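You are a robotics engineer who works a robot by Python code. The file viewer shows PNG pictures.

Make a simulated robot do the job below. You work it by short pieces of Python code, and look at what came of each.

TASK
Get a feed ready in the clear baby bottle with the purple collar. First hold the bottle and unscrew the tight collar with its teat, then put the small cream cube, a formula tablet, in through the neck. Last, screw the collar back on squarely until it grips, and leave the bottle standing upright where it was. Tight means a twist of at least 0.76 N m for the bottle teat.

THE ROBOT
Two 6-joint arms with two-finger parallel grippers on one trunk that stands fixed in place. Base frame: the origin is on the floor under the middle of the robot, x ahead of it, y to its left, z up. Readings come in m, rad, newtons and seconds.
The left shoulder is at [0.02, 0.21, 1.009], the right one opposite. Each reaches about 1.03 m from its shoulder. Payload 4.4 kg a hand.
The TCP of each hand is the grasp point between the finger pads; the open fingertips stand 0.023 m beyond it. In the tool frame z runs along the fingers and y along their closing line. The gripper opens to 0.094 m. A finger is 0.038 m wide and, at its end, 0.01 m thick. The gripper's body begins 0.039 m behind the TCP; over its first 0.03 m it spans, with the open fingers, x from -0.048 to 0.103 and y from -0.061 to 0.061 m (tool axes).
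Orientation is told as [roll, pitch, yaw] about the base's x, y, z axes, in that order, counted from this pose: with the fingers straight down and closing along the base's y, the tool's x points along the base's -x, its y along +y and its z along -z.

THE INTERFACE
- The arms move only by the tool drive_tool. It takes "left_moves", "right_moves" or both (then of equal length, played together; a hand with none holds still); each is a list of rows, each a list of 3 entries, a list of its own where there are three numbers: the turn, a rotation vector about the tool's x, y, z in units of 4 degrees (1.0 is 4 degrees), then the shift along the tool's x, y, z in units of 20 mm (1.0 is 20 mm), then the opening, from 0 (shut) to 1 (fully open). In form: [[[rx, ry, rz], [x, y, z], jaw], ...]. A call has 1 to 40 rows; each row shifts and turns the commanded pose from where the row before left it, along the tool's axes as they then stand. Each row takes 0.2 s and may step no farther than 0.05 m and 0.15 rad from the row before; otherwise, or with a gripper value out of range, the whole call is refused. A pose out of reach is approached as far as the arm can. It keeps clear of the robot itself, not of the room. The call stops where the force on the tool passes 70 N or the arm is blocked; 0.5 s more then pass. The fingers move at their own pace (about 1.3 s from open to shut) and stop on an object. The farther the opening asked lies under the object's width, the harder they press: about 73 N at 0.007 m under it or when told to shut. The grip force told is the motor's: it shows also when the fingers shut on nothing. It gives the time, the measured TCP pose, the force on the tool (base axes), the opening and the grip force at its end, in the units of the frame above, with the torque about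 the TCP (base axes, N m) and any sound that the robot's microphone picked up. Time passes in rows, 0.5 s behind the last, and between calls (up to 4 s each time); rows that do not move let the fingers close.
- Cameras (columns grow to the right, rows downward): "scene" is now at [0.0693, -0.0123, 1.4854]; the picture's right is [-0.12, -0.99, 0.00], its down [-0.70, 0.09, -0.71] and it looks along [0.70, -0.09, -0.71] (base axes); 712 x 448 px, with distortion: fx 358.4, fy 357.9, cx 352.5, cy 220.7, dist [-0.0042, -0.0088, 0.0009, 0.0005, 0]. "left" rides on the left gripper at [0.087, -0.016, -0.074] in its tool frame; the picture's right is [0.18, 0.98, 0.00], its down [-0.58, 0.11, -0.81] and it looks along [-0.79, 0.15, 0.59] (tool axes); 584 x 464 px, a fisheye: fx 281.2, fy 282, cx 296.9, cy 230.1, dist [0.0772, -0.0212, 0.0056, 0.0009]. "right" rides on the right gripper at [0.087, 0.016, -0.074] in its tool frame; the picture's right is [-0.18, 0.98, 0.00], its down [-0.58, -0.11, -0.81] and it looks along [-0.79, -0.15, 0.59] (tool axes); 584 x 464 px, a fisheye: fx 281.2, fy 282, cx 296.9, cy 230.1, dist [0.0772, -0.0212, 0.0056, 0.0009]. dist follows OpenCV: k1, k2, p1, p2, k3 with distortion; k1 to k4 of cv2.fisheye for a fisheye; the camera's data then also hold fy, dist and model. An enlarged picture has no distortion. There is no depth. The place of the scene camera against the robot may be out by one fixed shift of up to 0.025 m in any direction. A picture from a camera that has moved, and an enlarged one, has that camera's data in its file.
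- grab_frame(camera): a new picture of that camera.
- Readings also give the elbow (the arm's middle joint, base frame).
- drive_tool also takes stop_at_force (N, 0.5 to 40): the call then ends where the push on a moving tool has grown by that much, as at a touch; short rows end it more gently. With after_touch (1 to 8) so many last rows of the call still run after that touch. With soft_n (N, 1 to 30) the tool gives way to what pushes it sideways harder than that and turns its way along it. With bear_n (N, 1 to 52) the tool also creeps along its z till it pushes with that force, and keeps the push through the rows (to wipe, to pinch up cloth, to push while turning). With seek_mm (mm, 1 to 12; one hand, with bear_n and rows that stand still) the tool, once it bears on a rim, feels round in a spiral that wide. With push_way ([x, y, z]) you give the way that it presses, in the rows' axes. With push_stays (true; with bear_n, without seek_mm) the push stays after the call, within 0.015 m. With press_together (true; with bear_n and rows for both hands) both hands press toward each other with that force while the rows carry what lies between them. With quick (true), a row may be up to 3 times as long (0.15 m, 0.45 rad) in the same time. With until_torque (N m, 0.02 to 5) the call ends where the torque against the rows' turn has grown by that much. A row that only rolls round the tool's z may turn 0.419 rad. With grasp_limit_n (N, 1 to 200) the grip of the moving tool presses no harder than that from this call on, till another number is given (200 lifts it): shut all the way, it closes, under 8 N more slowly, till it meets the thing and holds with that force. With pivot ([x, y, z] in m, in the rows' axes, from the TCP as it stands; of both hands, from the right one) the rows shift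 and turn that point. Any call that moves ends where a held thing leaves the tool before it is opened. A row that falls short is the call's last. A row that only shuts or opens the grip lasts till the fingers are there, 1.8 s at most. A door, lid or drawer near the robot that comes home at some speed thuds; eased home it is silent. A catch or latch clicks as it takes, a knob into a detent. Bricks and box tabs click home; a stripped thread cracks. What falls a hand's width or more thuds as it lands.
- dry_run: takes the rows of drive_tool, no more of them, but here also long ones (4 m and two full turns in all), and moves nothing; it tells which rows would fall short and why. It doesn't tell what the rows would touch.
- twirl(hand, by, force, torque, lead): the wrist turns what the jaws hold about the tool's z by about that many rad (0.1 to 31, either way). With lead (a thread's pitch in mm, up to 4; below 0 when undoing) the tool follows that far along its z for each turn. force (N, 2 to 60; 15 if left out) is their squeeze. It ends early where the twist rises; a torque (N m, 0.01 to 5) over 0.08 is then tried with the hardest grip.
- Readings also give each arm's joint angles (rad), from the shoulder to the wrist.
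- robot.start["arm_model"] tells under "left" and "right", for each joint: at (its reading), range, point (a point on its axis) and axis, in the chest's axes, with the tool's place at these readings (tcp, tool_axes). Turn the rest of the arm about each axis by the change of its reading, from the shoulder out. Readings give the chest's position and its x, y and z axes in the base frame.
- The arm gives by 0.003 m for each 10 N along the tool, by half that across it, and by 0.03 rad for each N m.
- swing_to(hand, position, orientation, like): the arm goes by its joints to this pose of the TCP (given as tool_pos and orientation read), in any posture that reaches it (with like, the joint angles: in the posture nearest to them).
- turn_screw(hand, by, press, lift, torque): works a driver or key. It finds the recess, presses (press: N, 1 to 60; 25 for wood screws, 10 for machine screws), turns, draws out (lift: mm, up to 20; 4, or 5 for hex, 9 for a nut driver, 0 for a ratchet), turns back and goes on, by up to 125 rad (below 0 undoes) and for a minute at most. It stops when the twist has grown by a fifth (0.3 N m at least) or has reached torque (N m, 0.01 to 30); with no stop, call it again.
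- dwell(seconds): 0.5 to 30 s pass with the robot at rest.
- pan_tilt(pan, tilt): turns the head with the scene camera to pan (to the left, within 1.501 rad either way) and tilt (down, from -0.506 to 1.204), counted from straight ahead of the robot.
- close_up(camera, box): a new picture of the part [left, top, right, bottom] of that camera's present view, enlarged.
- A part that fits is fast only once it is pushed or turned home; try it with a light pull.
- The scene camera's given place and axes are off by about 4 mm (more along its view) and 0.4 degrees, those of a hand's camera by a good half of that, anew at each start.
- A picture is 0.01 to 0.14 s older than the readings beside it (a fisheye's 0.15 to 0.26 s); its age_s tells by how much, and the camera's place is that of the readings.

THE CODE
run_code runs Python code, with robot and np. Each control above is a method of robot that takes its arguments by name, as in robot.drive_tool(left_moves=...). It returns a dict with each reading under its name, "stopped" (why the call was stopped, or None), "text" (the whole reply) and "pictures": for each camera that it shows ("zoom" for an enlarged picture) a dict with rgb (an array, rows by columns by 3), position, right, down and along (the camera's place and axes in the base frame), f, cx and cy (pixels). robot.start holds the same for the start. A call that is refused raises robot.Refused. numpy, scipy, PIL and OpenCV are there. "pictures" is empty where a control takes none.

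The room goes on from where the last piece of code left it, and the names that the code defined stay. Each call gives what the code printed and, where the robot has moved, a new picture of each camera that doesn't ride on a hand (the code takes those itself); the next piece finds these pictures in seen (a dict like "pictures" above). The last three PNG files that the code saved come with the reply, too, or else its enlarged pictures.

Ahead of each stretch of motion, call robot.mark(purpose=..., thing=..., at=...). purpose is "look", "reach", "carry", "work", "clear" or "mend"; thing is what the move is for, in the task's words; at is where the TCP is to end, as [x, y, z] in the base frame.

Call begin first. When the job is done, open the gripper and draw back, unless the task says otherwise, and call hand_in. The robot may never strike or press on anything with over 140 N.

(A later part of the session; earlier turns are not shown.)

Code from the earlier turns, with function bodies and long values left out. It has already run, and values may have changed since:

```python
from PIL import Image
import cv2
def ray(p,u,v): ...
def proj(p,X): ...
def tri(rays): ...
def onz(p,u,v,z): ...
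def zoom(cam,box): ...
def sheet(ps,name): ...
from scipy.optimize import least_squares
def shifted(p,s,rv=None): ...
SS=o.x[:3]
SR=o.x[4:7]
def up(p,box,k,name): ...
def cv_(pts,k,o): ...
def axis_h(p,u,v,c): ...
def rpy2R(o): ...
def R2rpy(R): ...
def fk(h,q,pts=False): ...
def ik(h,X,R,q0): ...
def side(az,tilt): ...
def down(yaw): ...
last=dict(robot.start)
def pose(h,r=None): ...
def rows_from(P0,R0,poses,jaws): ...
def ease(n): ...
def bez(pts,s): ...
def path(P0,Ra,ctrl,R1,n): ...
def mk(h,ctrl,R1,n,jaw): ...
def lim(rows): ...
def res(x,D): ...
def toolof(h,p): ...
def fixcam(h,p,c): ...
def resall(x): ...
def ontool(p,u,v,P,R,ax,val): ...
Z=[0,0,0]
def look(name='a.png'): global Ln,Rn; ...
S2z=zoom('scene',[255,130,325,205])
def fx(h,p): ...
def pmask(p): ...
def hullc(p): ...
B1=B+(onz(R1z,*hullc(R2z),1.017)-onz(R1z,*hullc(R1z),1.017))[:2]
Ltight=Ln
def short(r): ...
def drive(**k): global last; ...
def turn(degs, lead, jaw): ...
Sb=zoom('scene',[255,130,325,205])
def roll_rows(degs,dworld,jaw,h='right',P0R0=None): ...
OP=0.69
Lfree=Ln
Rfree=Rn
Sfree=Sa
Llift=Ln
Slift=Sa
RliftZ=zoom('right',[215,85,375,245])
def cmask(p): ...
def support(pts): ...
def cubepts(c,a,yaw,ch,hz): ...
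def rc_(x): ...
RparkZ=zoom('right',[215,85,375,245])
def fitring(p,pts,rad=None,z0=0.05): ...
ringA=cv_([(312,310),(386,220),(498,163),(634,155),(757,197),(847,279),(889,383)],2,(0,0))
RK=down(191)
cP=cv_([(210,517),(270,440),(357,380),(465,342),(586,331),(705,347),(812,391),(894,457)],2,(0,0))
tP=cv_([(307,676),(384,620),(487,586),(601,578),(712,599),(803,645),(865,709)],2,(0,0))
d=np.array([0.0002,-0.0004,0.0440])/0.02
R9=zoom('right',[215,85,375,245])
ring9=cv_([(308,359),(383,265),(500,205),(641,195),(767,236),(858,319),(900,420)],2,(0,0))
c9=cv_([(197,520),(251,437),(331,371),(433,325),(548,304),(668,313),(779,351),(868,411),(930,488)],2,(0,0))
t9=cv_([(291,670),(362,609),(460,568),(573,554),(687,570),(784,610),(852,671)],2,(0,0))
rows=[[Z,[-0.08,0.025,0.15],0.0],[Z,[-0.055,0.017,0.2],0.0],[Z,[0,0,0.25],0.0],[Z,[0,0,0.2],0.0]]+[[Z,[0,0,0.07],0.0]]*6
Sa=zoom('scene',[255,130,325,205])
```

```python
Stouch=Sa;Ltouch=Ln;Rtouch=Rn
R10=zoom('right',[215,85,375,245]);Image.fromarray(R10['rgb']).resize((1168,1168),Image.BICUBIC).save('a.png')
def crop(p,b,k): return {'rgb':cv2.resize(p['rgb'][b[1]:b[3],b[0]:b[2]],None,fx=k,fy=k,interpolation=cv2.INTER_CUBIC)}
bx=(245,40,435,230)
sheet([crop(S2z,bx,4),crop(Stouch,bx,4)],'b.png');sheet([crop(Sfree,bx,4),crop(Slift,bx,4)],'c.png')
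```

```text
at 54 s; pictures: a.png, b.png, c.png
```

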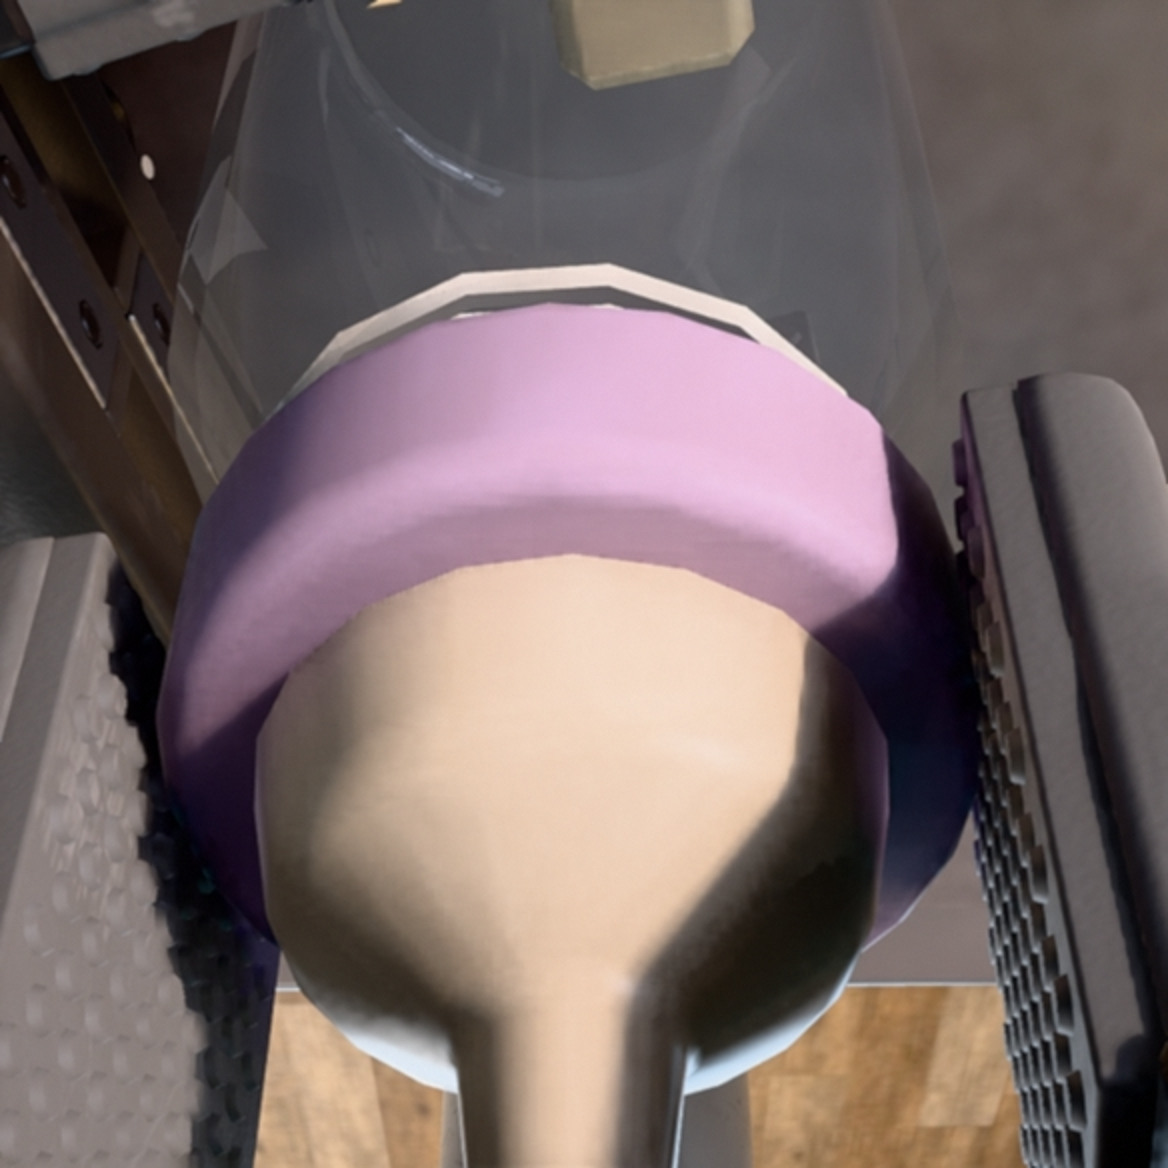

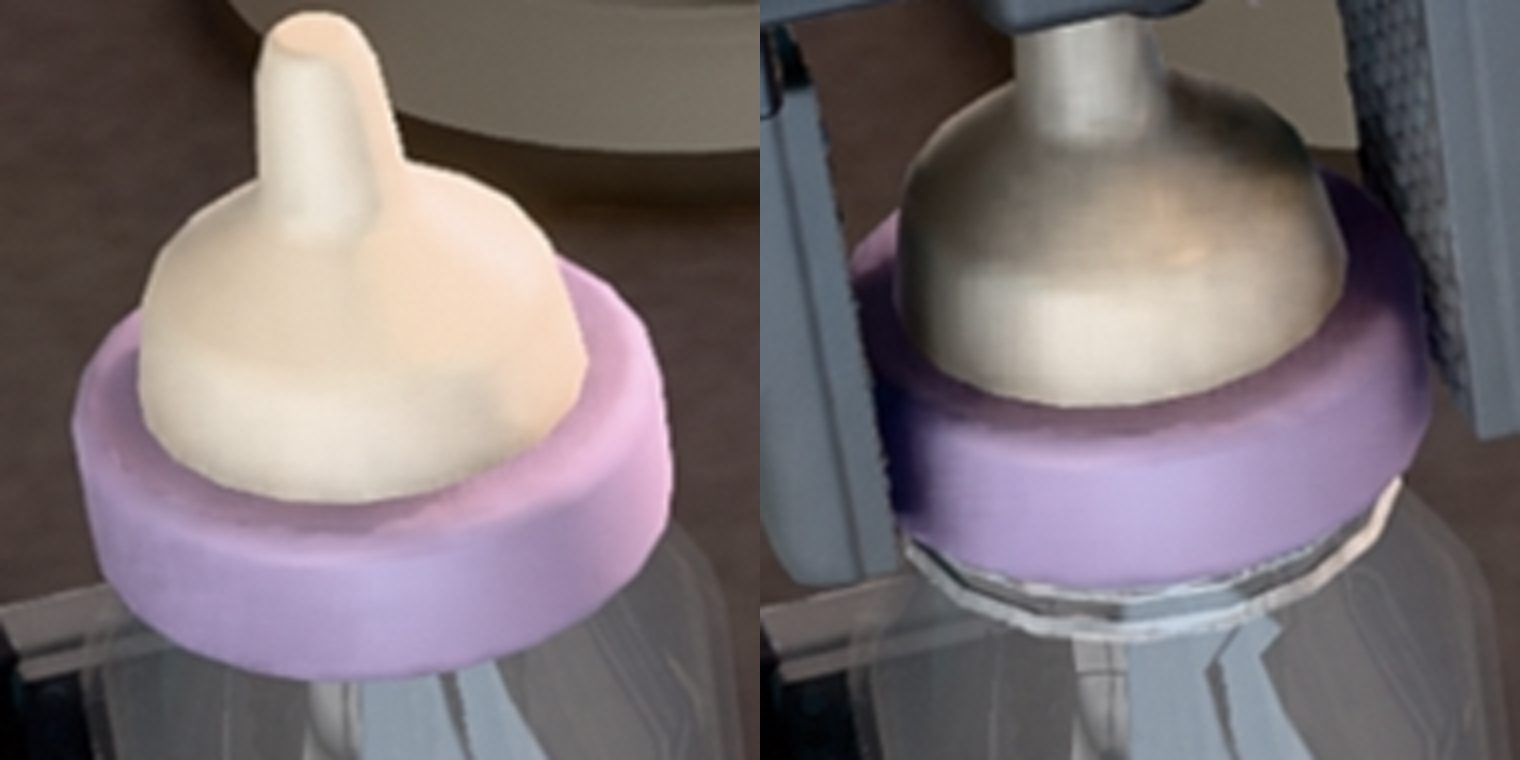

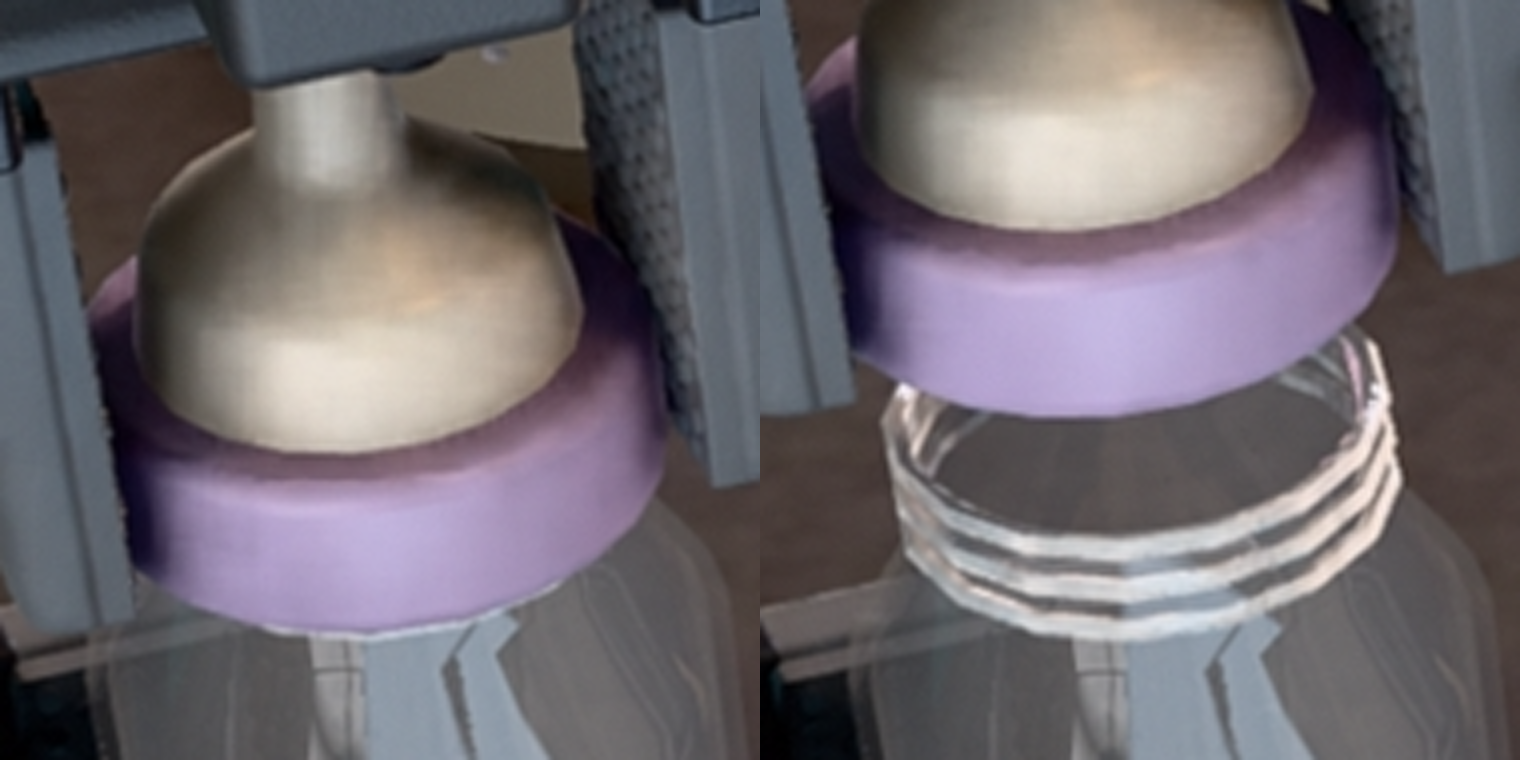

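```python
ring10=cv_([(339,333),(462,273),(610,263),(747,305)],2,(0,0))
def fitpoly(p,pts,k0,n,rad,z0):
    P,R=toolof('right',p);q=fx('right',p)
    def f(x):
        a=x[3]+(np.arange(len(pts))+k0)*2*np.pi/n
        X=np.stack([x[0]+rad*np.cos(a),x[1]+rad*np.sin(a),x[2]+0*a],1)
        return (proj(q,P+X@R.T)-pts).ravel()
    o=least_squares(f,[0,0,z0,0],x_scale=[.001]*3+[.05]);return (o.x*[1000,1000,1000,57.3]).round(2),np.abs(o.fun).max().round(2)
print('lift',fitpoly(RliftZ,ringA,-3,16,.024,.05),fitpoly(RliftZ,ringA[1:5],-2,16,.024,.05))
print('over',fitpoly(R9,ring9,-3,16,.024,.05),fitpoly(R9,ring9[1:5],-2,16,.024,.05))
print('touch',fitpoly(R10,ring10,-2,16,.024,.04))
print('collar',fitpoly(R9,c9,-4,24,.0274,.025),fitpoly(RparkZ,cP,-4,24,.0274,.025))
print('teat',fitpoly(R9,t9,-3,18,.0209,.01),fitpoly(RparkZ,tP,-3,18,.0209,.01))
Sq=shifted(S2z,SS,SR)
def sc(u,v): return cv_([(u,v)],4,bx[:2])[0]
X0=np.r_[B1,1.025];J=np.stack([(proj(Sq,X0+e*.001)-proj(Sq,X0))[0]*4 for e in np.eye(3)],1);print(J)
```

```text
lift (array([-0.27, -0.15, 53.19, 18.52]), np.float64(1.4)) (array([-0.42, -0.14, 53.56, 18.31]), np.float64(0.81))
over (array([-0.11,  0.4 , 47.33, 17.74]), np.float64(1.69)) (array([ 0.28,  0.61, 46.75, 17.55]), np.float64(0.96))
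touch (array([ 2.09, -1.2 , 36.18, 17.73]), np.float64(0.36))
collar (array([ 1.51, -0.74, 26.42,  7.99]), np.float64(2.75)) (array([ 1.08, -0.68, 24.53, 12.35]), np.float64(0.99))
teat (array([-3.04, -1.71, 18.35, 11.17]), np.float64(3.67)) (array([-4.12, -1.65, 17.44, 15.29]), np.float64(3.32))
[[  0.06206972 -10.6852151   -1.36330269]
 [ -5.99517014   0.73560499  -8.94834254]]
at 54 s; pictures: none, as the robot has not moved
```

```python
rows=[[Z,[0,-0.04,0.0],0.0]]+[[Z,[0,0,0.07],0.0]]*9
r=drive(right_moves=rows,stop_at_force=7)
look();Sa=zoom('scene',[255,130,325,205]);sheet([crop(Sfree,bx,4),crop(Sa,bx,4)],'b.png')
```

```text
left [0.7568, 0.0655, 0.9602] [-0.08  0.13 -0.1 ] F [0.1, 0.8, 0.0] T [-0.01, 0.04, 0.02] gap 0.0573 46.5
right [0.7544, 0.0605, 1.0463] [   0.2    0.3 -165. ] F [-0.2, 0.2, 0.5] T [0.05, -0.01, 0.05] gap 0.0537 50.3
q7 -2.815 stopped stopped in row 5 (right hand): the force on the tool changed by as much as was asked; the commanded pose now lies on the row's line, as far along as the tool got ['time: 55.6', "right joints allow a turn about the tool's z of: [5.76, -0.175]", "stopped in row 5 (right hand): the force on the tool changed by as much as was asked; the commanded pose now lies on the row's line, as far along as the tool got"]
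at 56 s; pictures: scene, a.png, b.png
```

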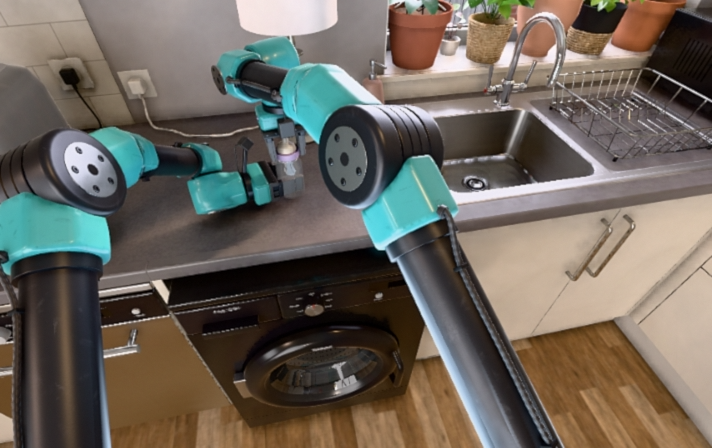

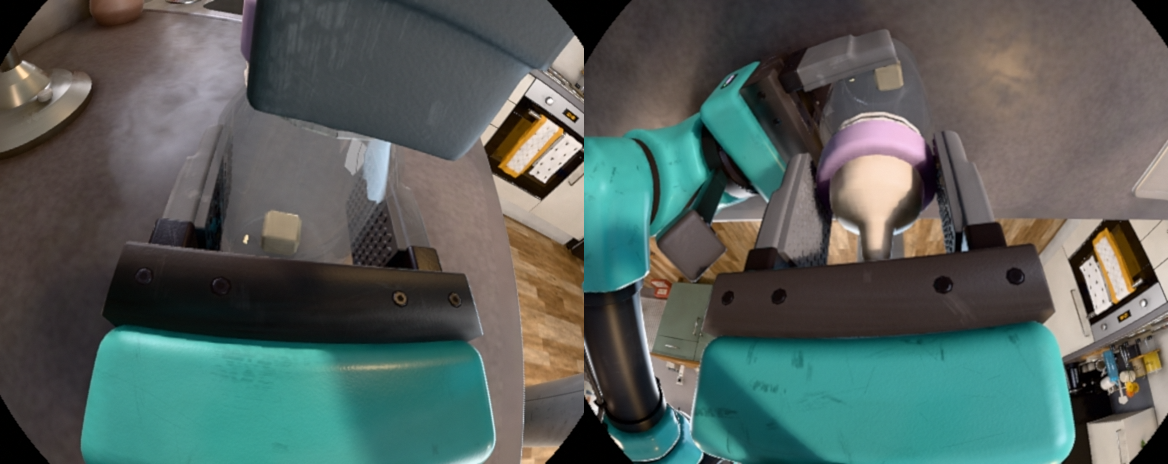

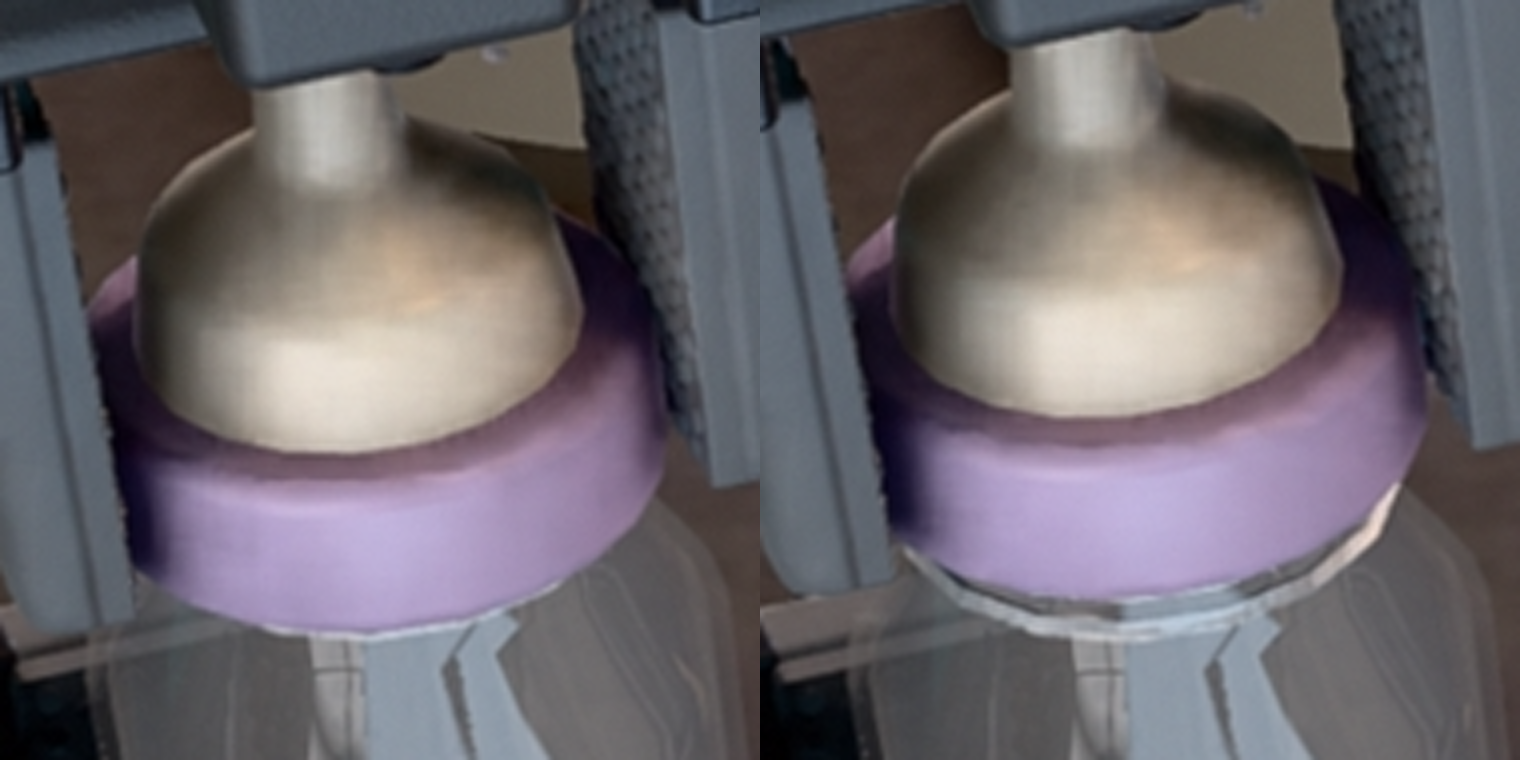

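```python
L11=zoom('left',[225,0,445,170]);Image.fromarray(L11['rgb']).resize((1168,1168),Image.BICUBIC).save('a.png')
R11=zoom('right',[215,85,375,245]);Image.fromarray(R11['rgb']).resize((1168,1168),Image.BICUBIC).save('b.png')
b2=(215,0,275,120)
sheet([crop(q,b2,6) for q in(Ltight,Ltouch,Ln,Llift)],'c.png')
```

```text
at 56 s; pictures: a.png, b.png, c.png
```

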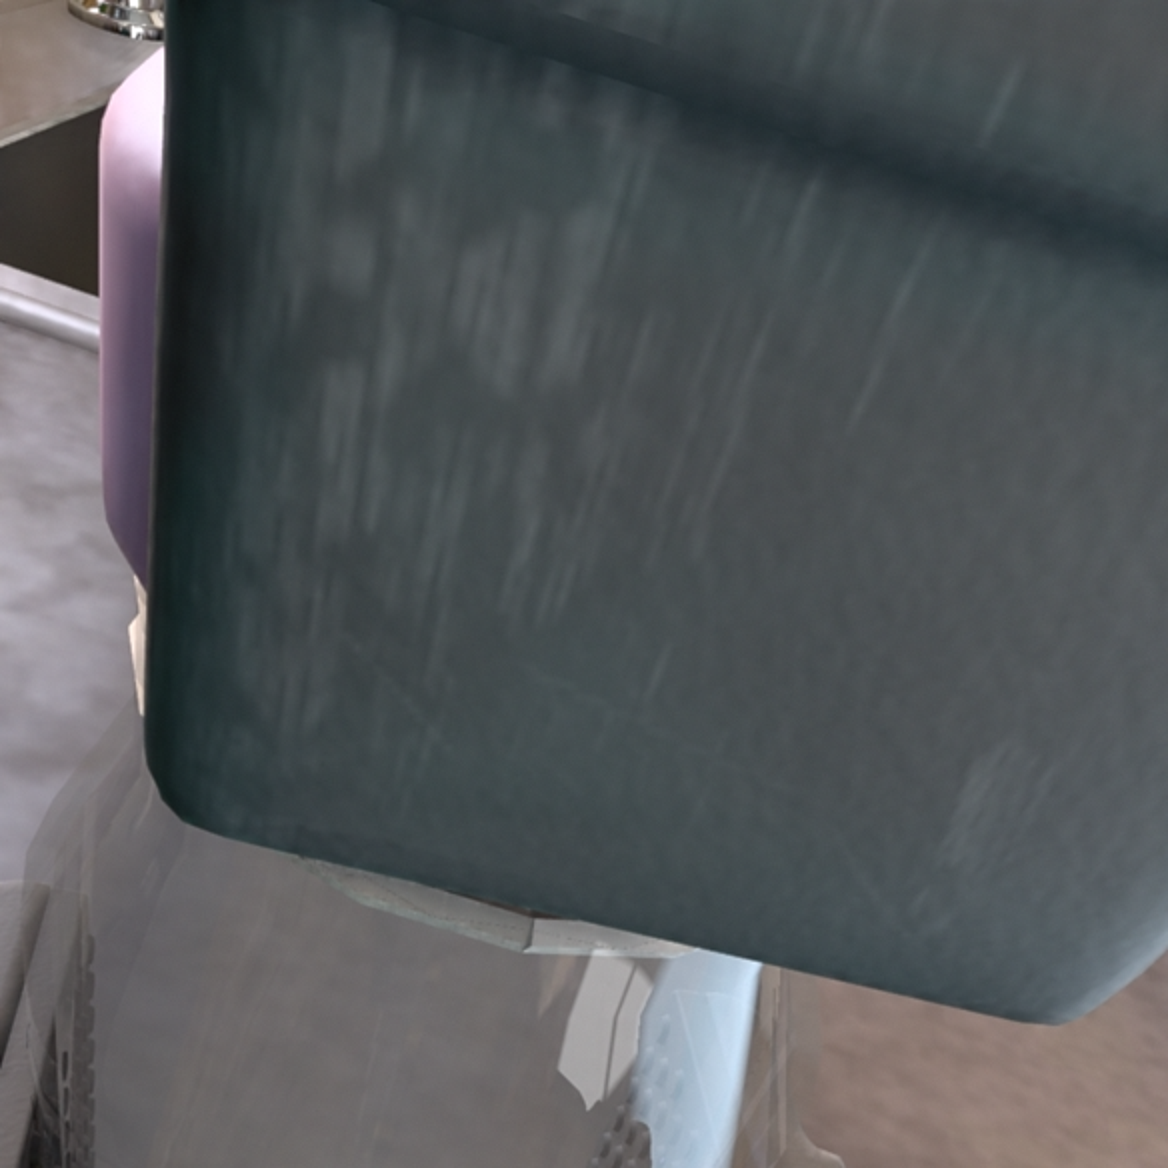

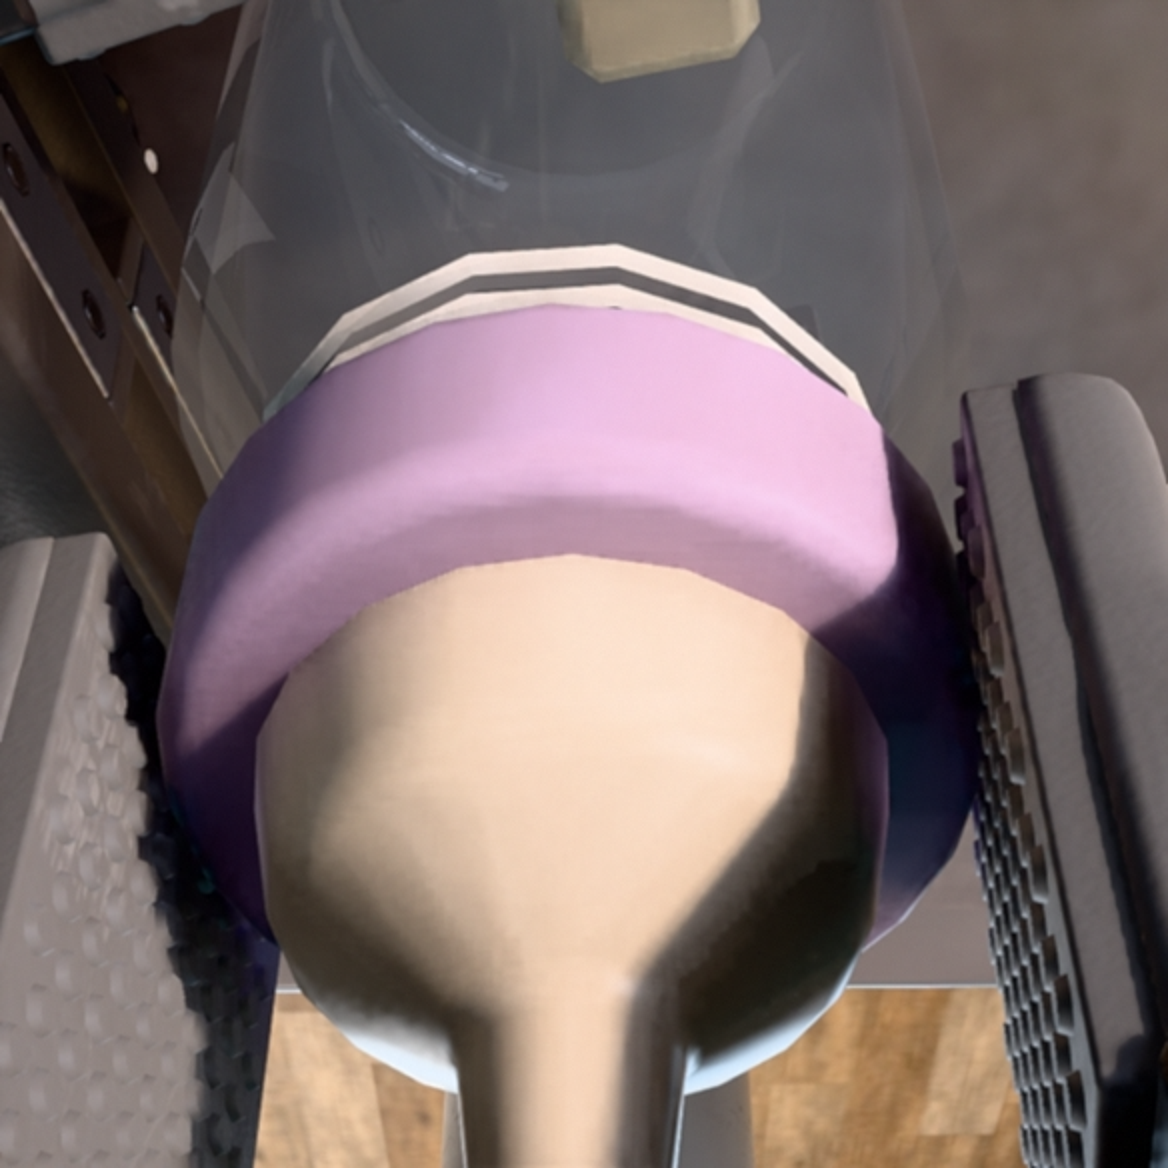

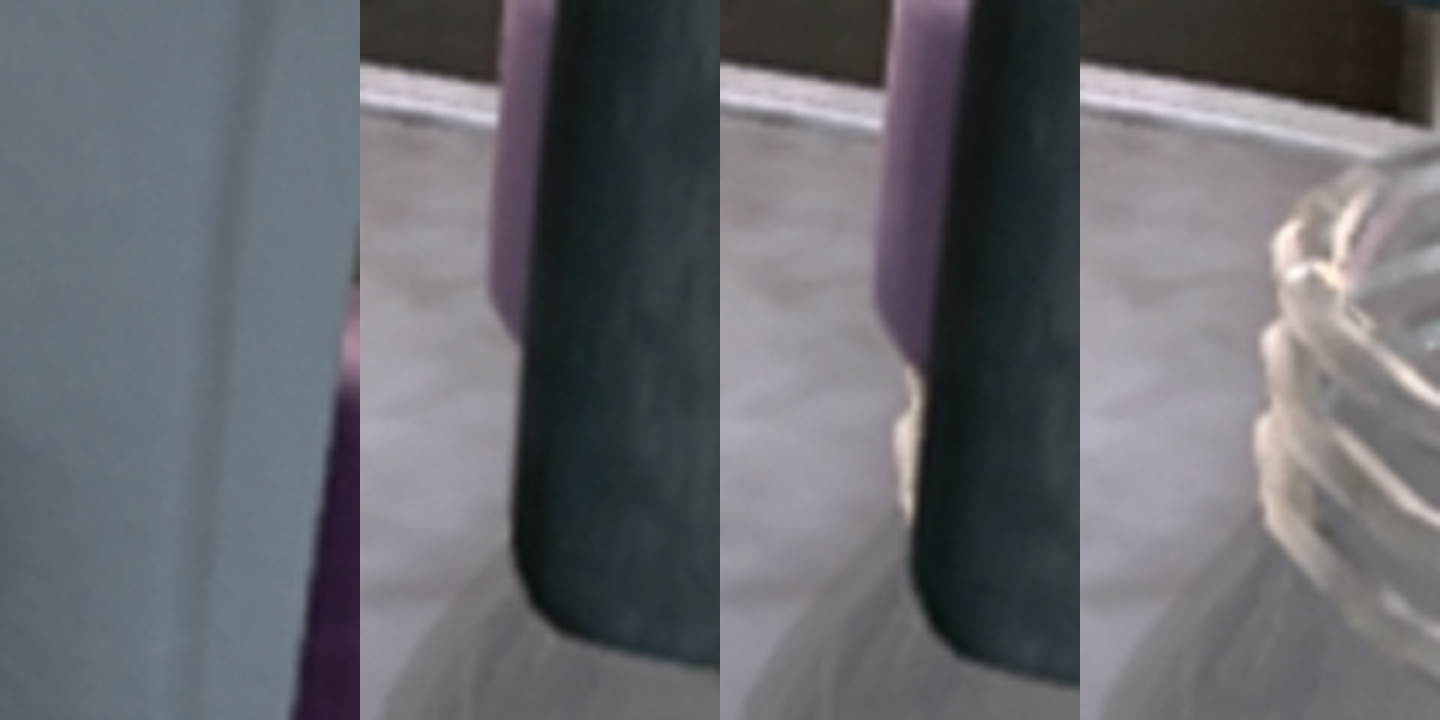

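```python
ring11=cv_([(263,414),(344,314),(468,254),(616,244),(755,287),(853,375)],2,(0,0))
n_,e_=fitpoly(R11,ring11,-3,16,.0235,.04);print('neck',n_,e_)
q=fx('left',L11)
def lat(p,u,v,c):
    o,d=ray(p,u,v);d2=d[:2]/np.linalg.norm(d[:2]);w=c-o[:2];return (w[0]*d2[1]-w[1]*d2[0])*1000,d2.round(2)
print('collar edge',lat(q,49.5,80,B1),lat(q,51,240,B1),'ring edge',lat(q,64.5,314,B1),lat(q,66,227,B1),'tight',lat(fx('left',Ln),230.5,55,B1))
```

```text
neck [ 5.08 -0.24 33.77 17.89] 1.58
collar edge (np.float64(24.766593755926667), array([ 0.47, -0.88])) (np.float64(24.675198991327573), array([ 0.47, -0.88])) ring edge (np.float64(23.169058250704122), array([ 0.45, -0.89])) (np.float64(23.156426643905377), array([ 0.45, -0.89])) tight (np.float64(26.959927704138558), array([ 0.49, -0.87]))
at 56 s; pictures: none, as the robot has not moved
```

```python
rows=[[Z,[0.065,0.003,-0.03],0.0],[Z,[0.06,0.002,0.0],0.0]]+[[Z,[0,0,0.07],0.0]]*9
r=drive(right_moves=rows,stop_at_force=6)
look();Sa=zoom('scene',[255,130,325,205]);sheet([crop(Sfree,bx,4),crop(Sa,bx,4)],'b.png')
```

```text
left [0.757, 0.067, 0.9614] [-0.1   0.16 -0.27] F [0.8, 0.3, 0.2] T [0.01, 0.04, 0.05] gap 0.0573 47.2
right [0.7565, 0.0627, 1.0382] [   0.    -0.4 -165. ] F [0.1, -0.5, 0.2] T [-0.03, -0.03, -0.01] gap 0.0537 50.5
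q7 -2.82 stopped stopped in row 11 (right hand): the force on the tool changed by as much as was asked; the commanded pose now lies on the row's line, as far along as the tool got ['time: 58.5', "right joints allow a turn about the tool's z of: [5.76, -0.175]", "stopped in row 11 (right hand): the force on the tool changed by as much as was asked; the commanded pose now lies on the row's line, as far along as the tool got"]
at 58 s; pictures: scene, a.png, b.png
```

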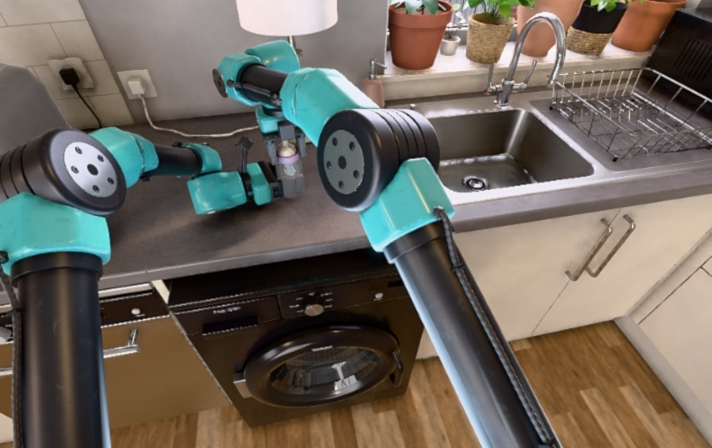

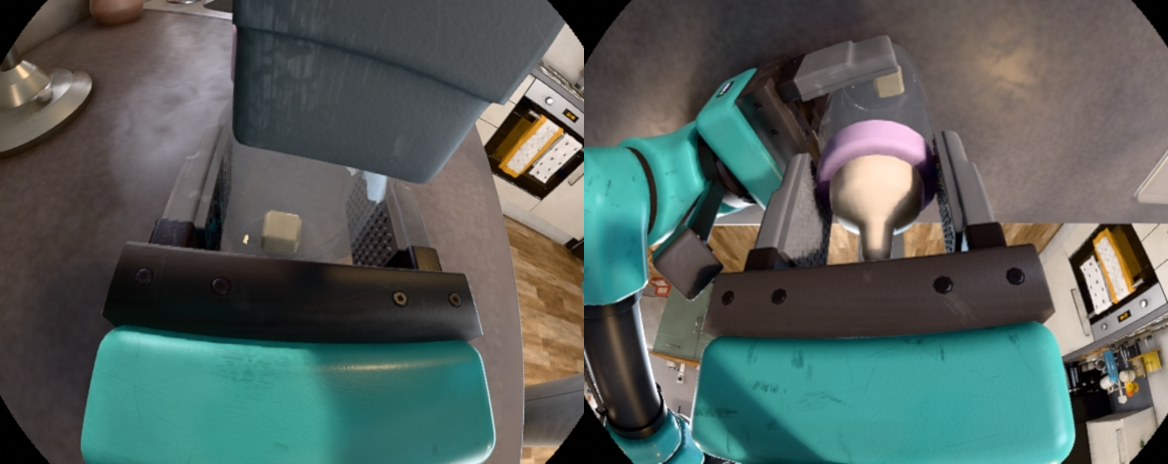

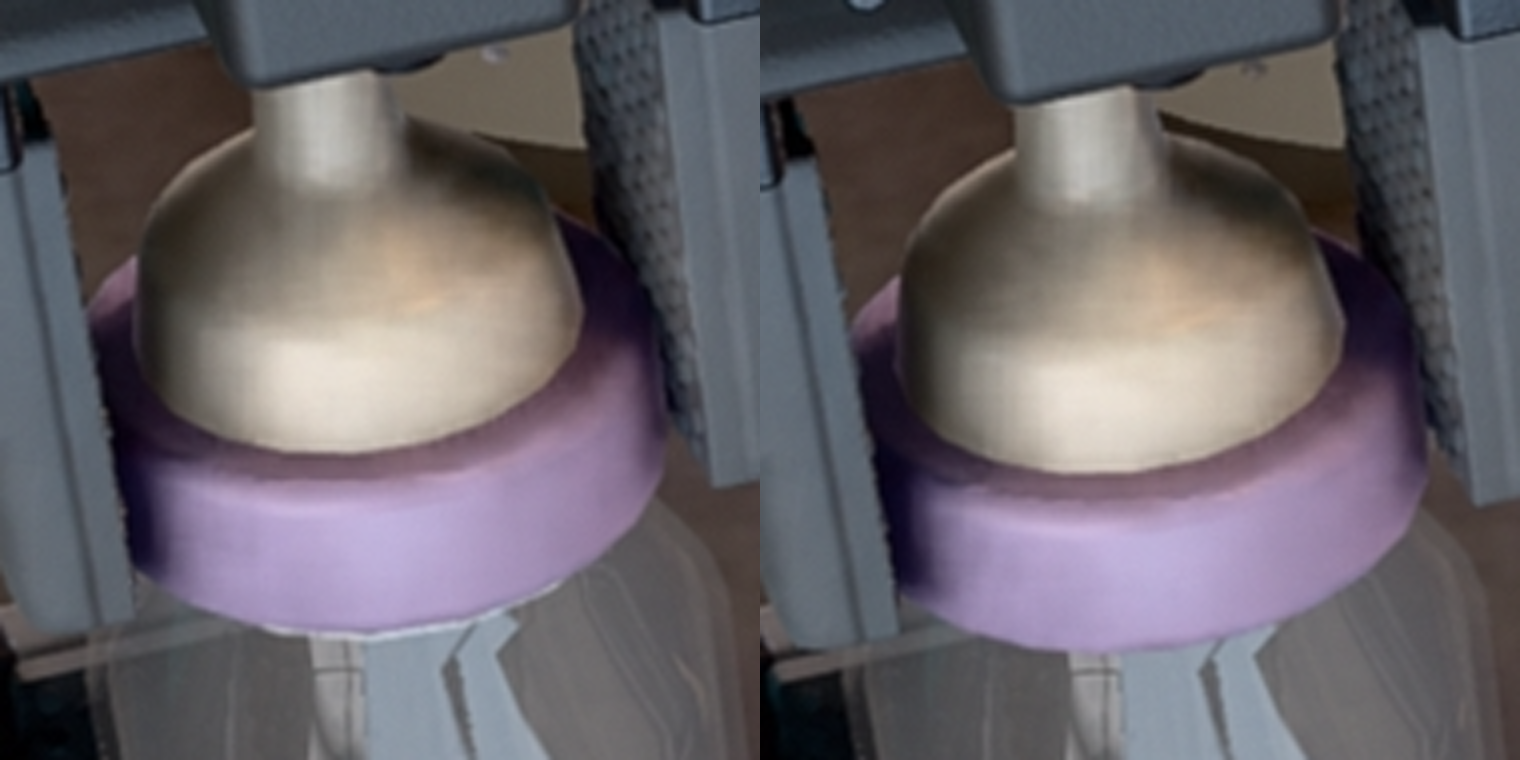

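```python
def screw(degs,lead,e,jaw=0.0):  # + = clockwise from above, about the point e on the tool's x
    rows=[]
    for d in degs:
        a=np.radians(d);rows.append([[0,0,d/4],[float(e*(1-np.cos(a))/.02),float(-e*np.sin(a)/.02),lead*d/360/20],jaw])
    return rows
rows=[[Z,[0,0,0.055],0.0]]+screw([6,12,18,22,22,22,22,22,22,22,22,13],3.5,0.0015)
t=robot.dry_run(right_moves=rows)['text'];print(t)
robot.mark(purpose='work',thing='screw the collar back on',at=[0.7585,0.062,1.035])
try:
    r=drive(right_moves=rows,until_torque=0.6)
except robot.Refused as e: print('refused',e)
look();Sa=zoom('scene',[255,130,325,205]);sheet([crop(Sb,bx,4),crop(Sa,bx,4)],'b.png')
```

```text
every row is in reach
left [0.7572, 0.0668, 0.962] [-0.18  0.57 -0.09] F [4.8, 1.2, 0.3] T [-0.02, 0.21, -0.01] gap 0.0573 47.4
right [0.7595, 0.0635, 1.0366] [ -0.3   0.1 -29.6] F [-3.7, -0.8, 3.1] T [-0.07, 0.0, 0.03] gap 0.0537 50.6
q7 1.096 stopped None ['time: 61.4', "right joints allow a turn about the tool's z of: [1.745, -4.014]"]
at 61 s; pictures: scene, a.png, b.png
```

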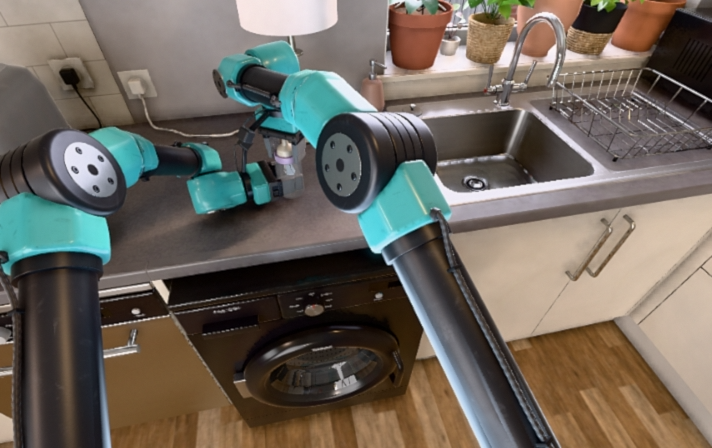

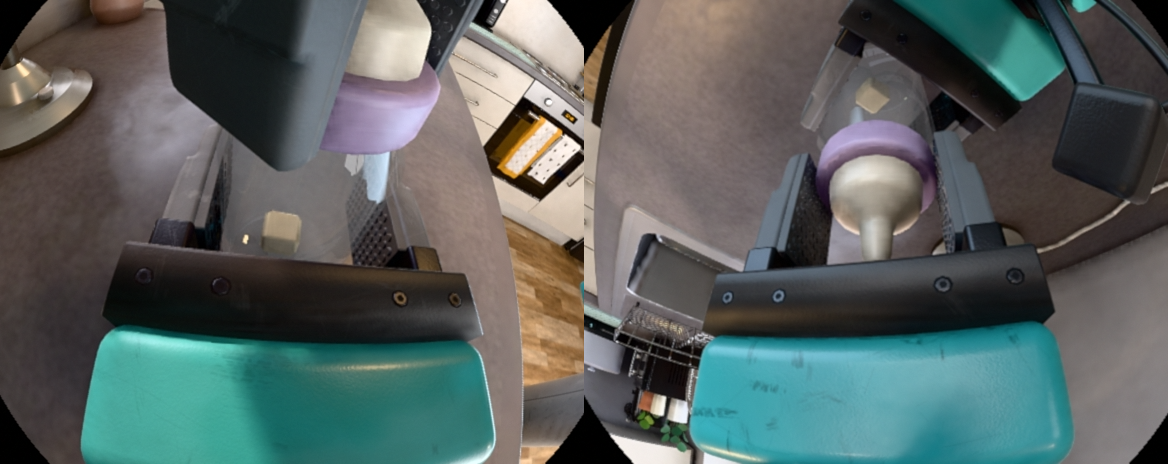

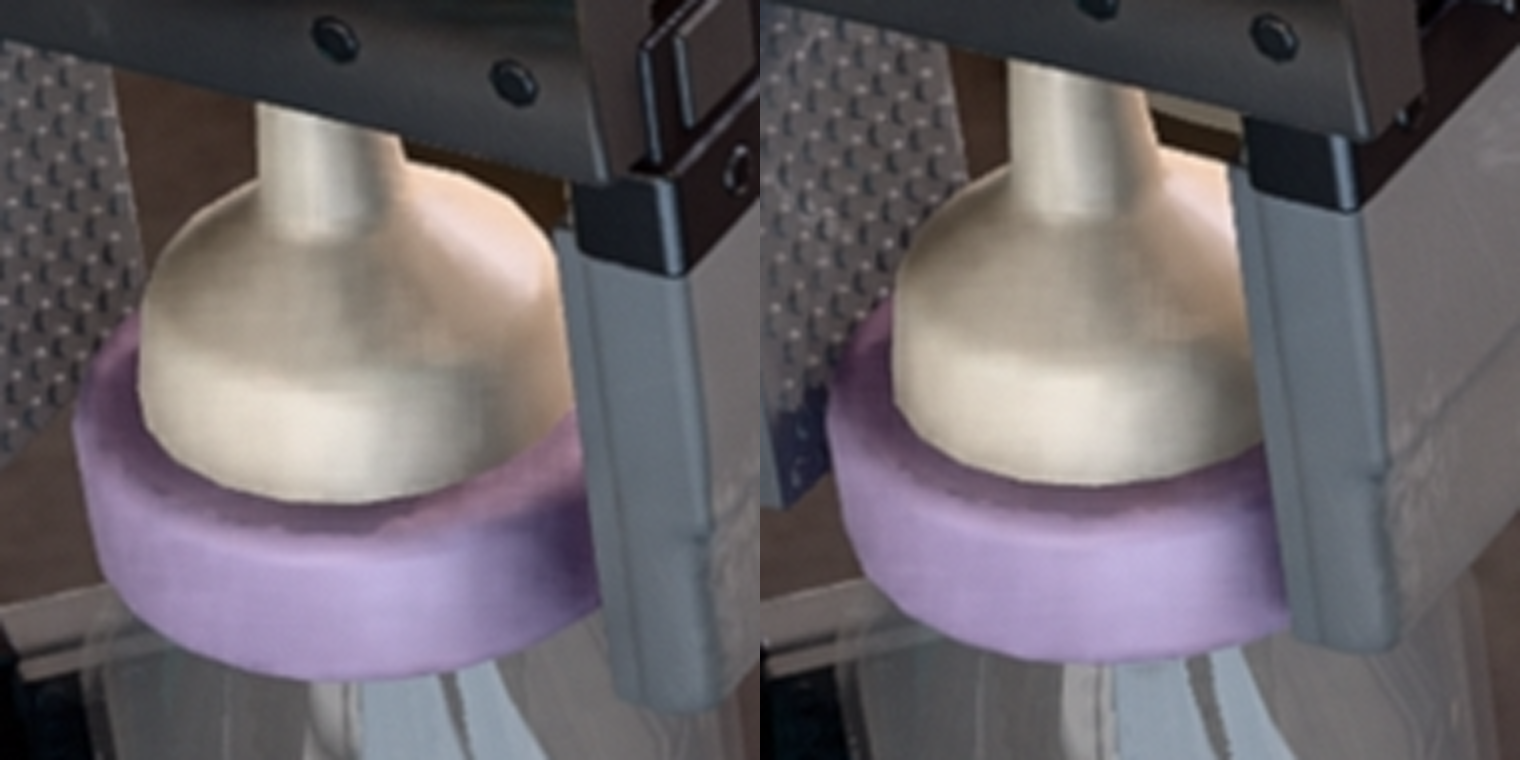

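```python
back=roll_rows([12,20,23,23,23,23,23,21,12],[-0.0021,-0.0002,0.0],OP)
r=drive(right_moves=[[Z,Z,OP]]+back+[[Z,Z,0.0]])
r=drive(right_moves=screw([10,18,20,18,14,10,7,5]+[3.5]*20,3.5,0.0),until_torque=0.45)
look();Sa=zoom('scene',[255,130,325,205]);sheet([crop(Sb,bx,4),crop(Sa,bx,4)],'b.png')
```

```text
left [0.7564, 0.0666, 0.9618] [-0.13  0.08  0.01] F [0.4, 0.4, -0.5] T [0.0, -0.03, 0.02] gap 0.0573 46.6
right [0.7586, 0.0622, 1.0354] [  0.    0.  150.1] F [-1.2, -0.5, 0.1] T [0.03, 0.01, 0.01] gap 0.0537 50.3
q7 -2.033 stopped None ['time: 65.7', "right joints allow a turn about the tool's z of: [4.887, -0.873]"]
left [0.7564, 0.067, 0.9618] [-0.06  0.06  0.87] F [-0.4, -1.1, -0.4] T [0.13, -0.01, 1.11] gap 0.0573 46.5
right [0.7585, 0.0624, 1.035] [ 0.000e+00 -1.000e-01  1.155e+02] F [1.3, 2.3, 0.2] T [-0.05, -0.02, -1.13] gap 0.0537 49.8
q7 -1.431 stopped stopped in row 4 (right hand): the torque grew by the amount asked; the commanded pose is now the measured one ['time: 66.8', "right joints allow a turn about the tool's z of: [4.363, -1.396]", 'stopped in row 4 (right hand): the torque grew by the amount asked; the commanded pose is now the measured one']
at 67 s; pictures: scene, a.png, b.png
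```

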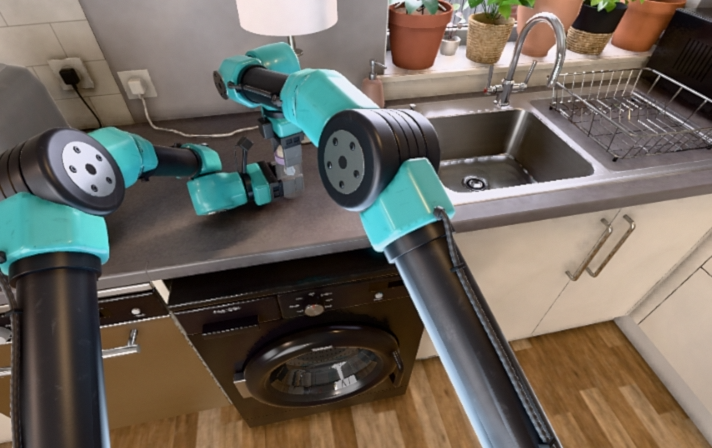

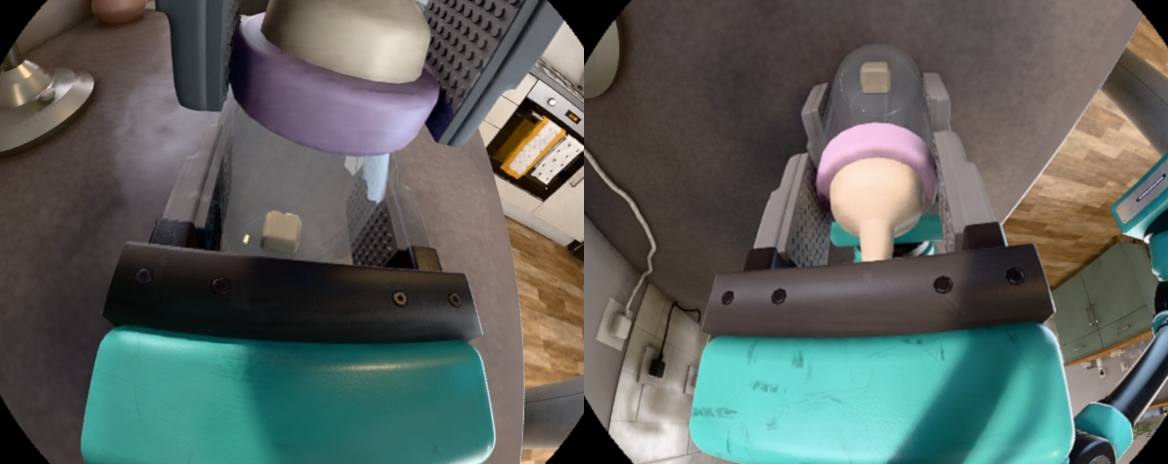

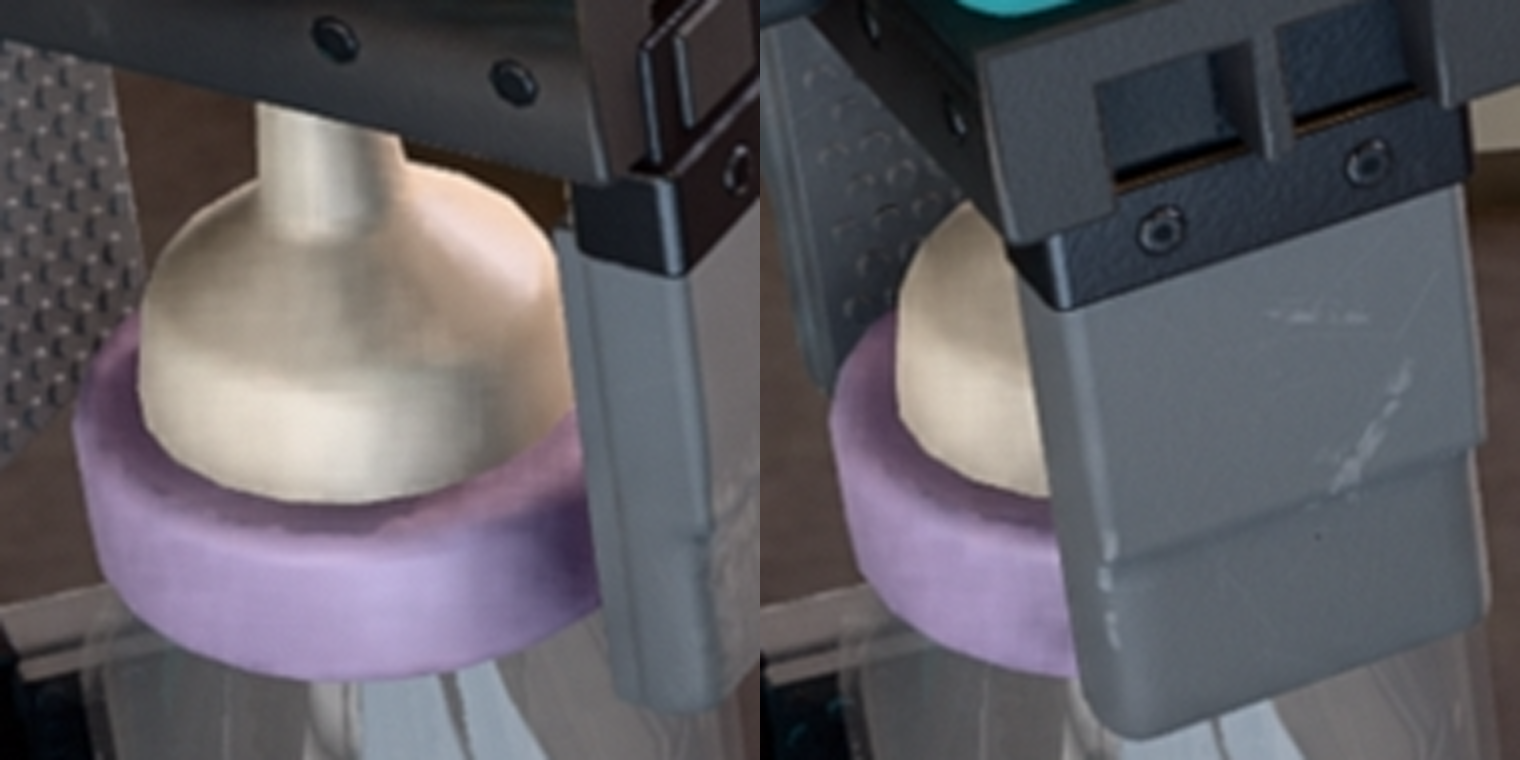

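```python
print(r['text']);print([k for k in r.keys()])
b3=(215,0,465,215)
sheet([crop(Ltight,b3,3),crop(Ln,b3,3)],'a.png')
def edges(p): 
    g=cv2.GaussianBlur(crop(p,b3,4)['rgb'].astype(np.float32),(0,0),2.5)
    m=np.sqrt((cv2.Sobel(g,cv2.CV_32F,1,0)**2+cv2.Sobel(g,cv2.CV_32F,0,1)**2).sum(2));return np.clip(m*3,0,255).astype(np.uint8)
e1,e2=edges(Ltight),edges(Ln);Image.fromarray(np.stack([e1,e2,e2],2)).save('b.png')
L12=zoom('left',[215,0,455,180]);Image.fromarray(L12['rgb']).resize((1168,1168),Image.BICUBIC).save('c.png')
```

```text
time: 66.8
left_tool_pos: [0.7564, 0.067, 0.9618]
left_orientation: [0.026, 1.519, 1.961]
left_force: [-0.4, -1.1, -0.4]
left_ft_torque: [0.13, -0.01, 1.11]
left_finger_gap: 0.0573
left_grasp_force: 46.5
left_joint angles: [0.04, 0.969, 0.0, 1.297, 1.48, 1.068, 0.838]
left_elbow: [0.4285, 0.3046, 1.2176]
right_tool_pos: [0.7585, 0.0624, 1.035]
right_orientation: [0.0, -0.001, 2.015]
right_force: [1.3, 2.3, 0.2]
right_ft_torque: [-0.05, -0.02, -1.13]
right_finger_gap: 0.0537
right_grasp_force: 49.8
right_joint angles: [-0.497, 1.103, 0.0, 0.838, -0.311, 1.381, -1.431]
right_elbow: [0.4057, -0.0737, 1.2456]
right joints allow a turn about the tool's z of: [4.363, -1.396]
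chest position: [-0.0, -0.0002, 1.0087]
chest axes: [[1.0, 0.0, 0.0], [0.0, 1.0, 0.0], [0.0, 0.0, 1.0]]
head pan, tilt: [-0.124, 0.784]
stopped in row 4 (right hand): the torque grew by the amount asked; the commanded pose is now the measured one
['stopped', 'text', 'time', 'left_tool_pos', 'left_orientation', 'left_force', 'left_ft_torque', 'left_finger_gap', 'left_grasp_force', 'left_joint angles', 'left_elbow', 'right_tool_pos', 'right_orientation', 'right_force', 'right_ft_torque', 'right_finger_gap', 'right_grasp_force', 'right_joint angles', 'right_elbow', "right joints allow a turn about the tool's z of", 'chest position', 'chest axes', 'head pan, tilt', 'stopped in row 4 (right hand)', 'pictures']
at 67 s; pictures: a.png, b.png, c.png
```

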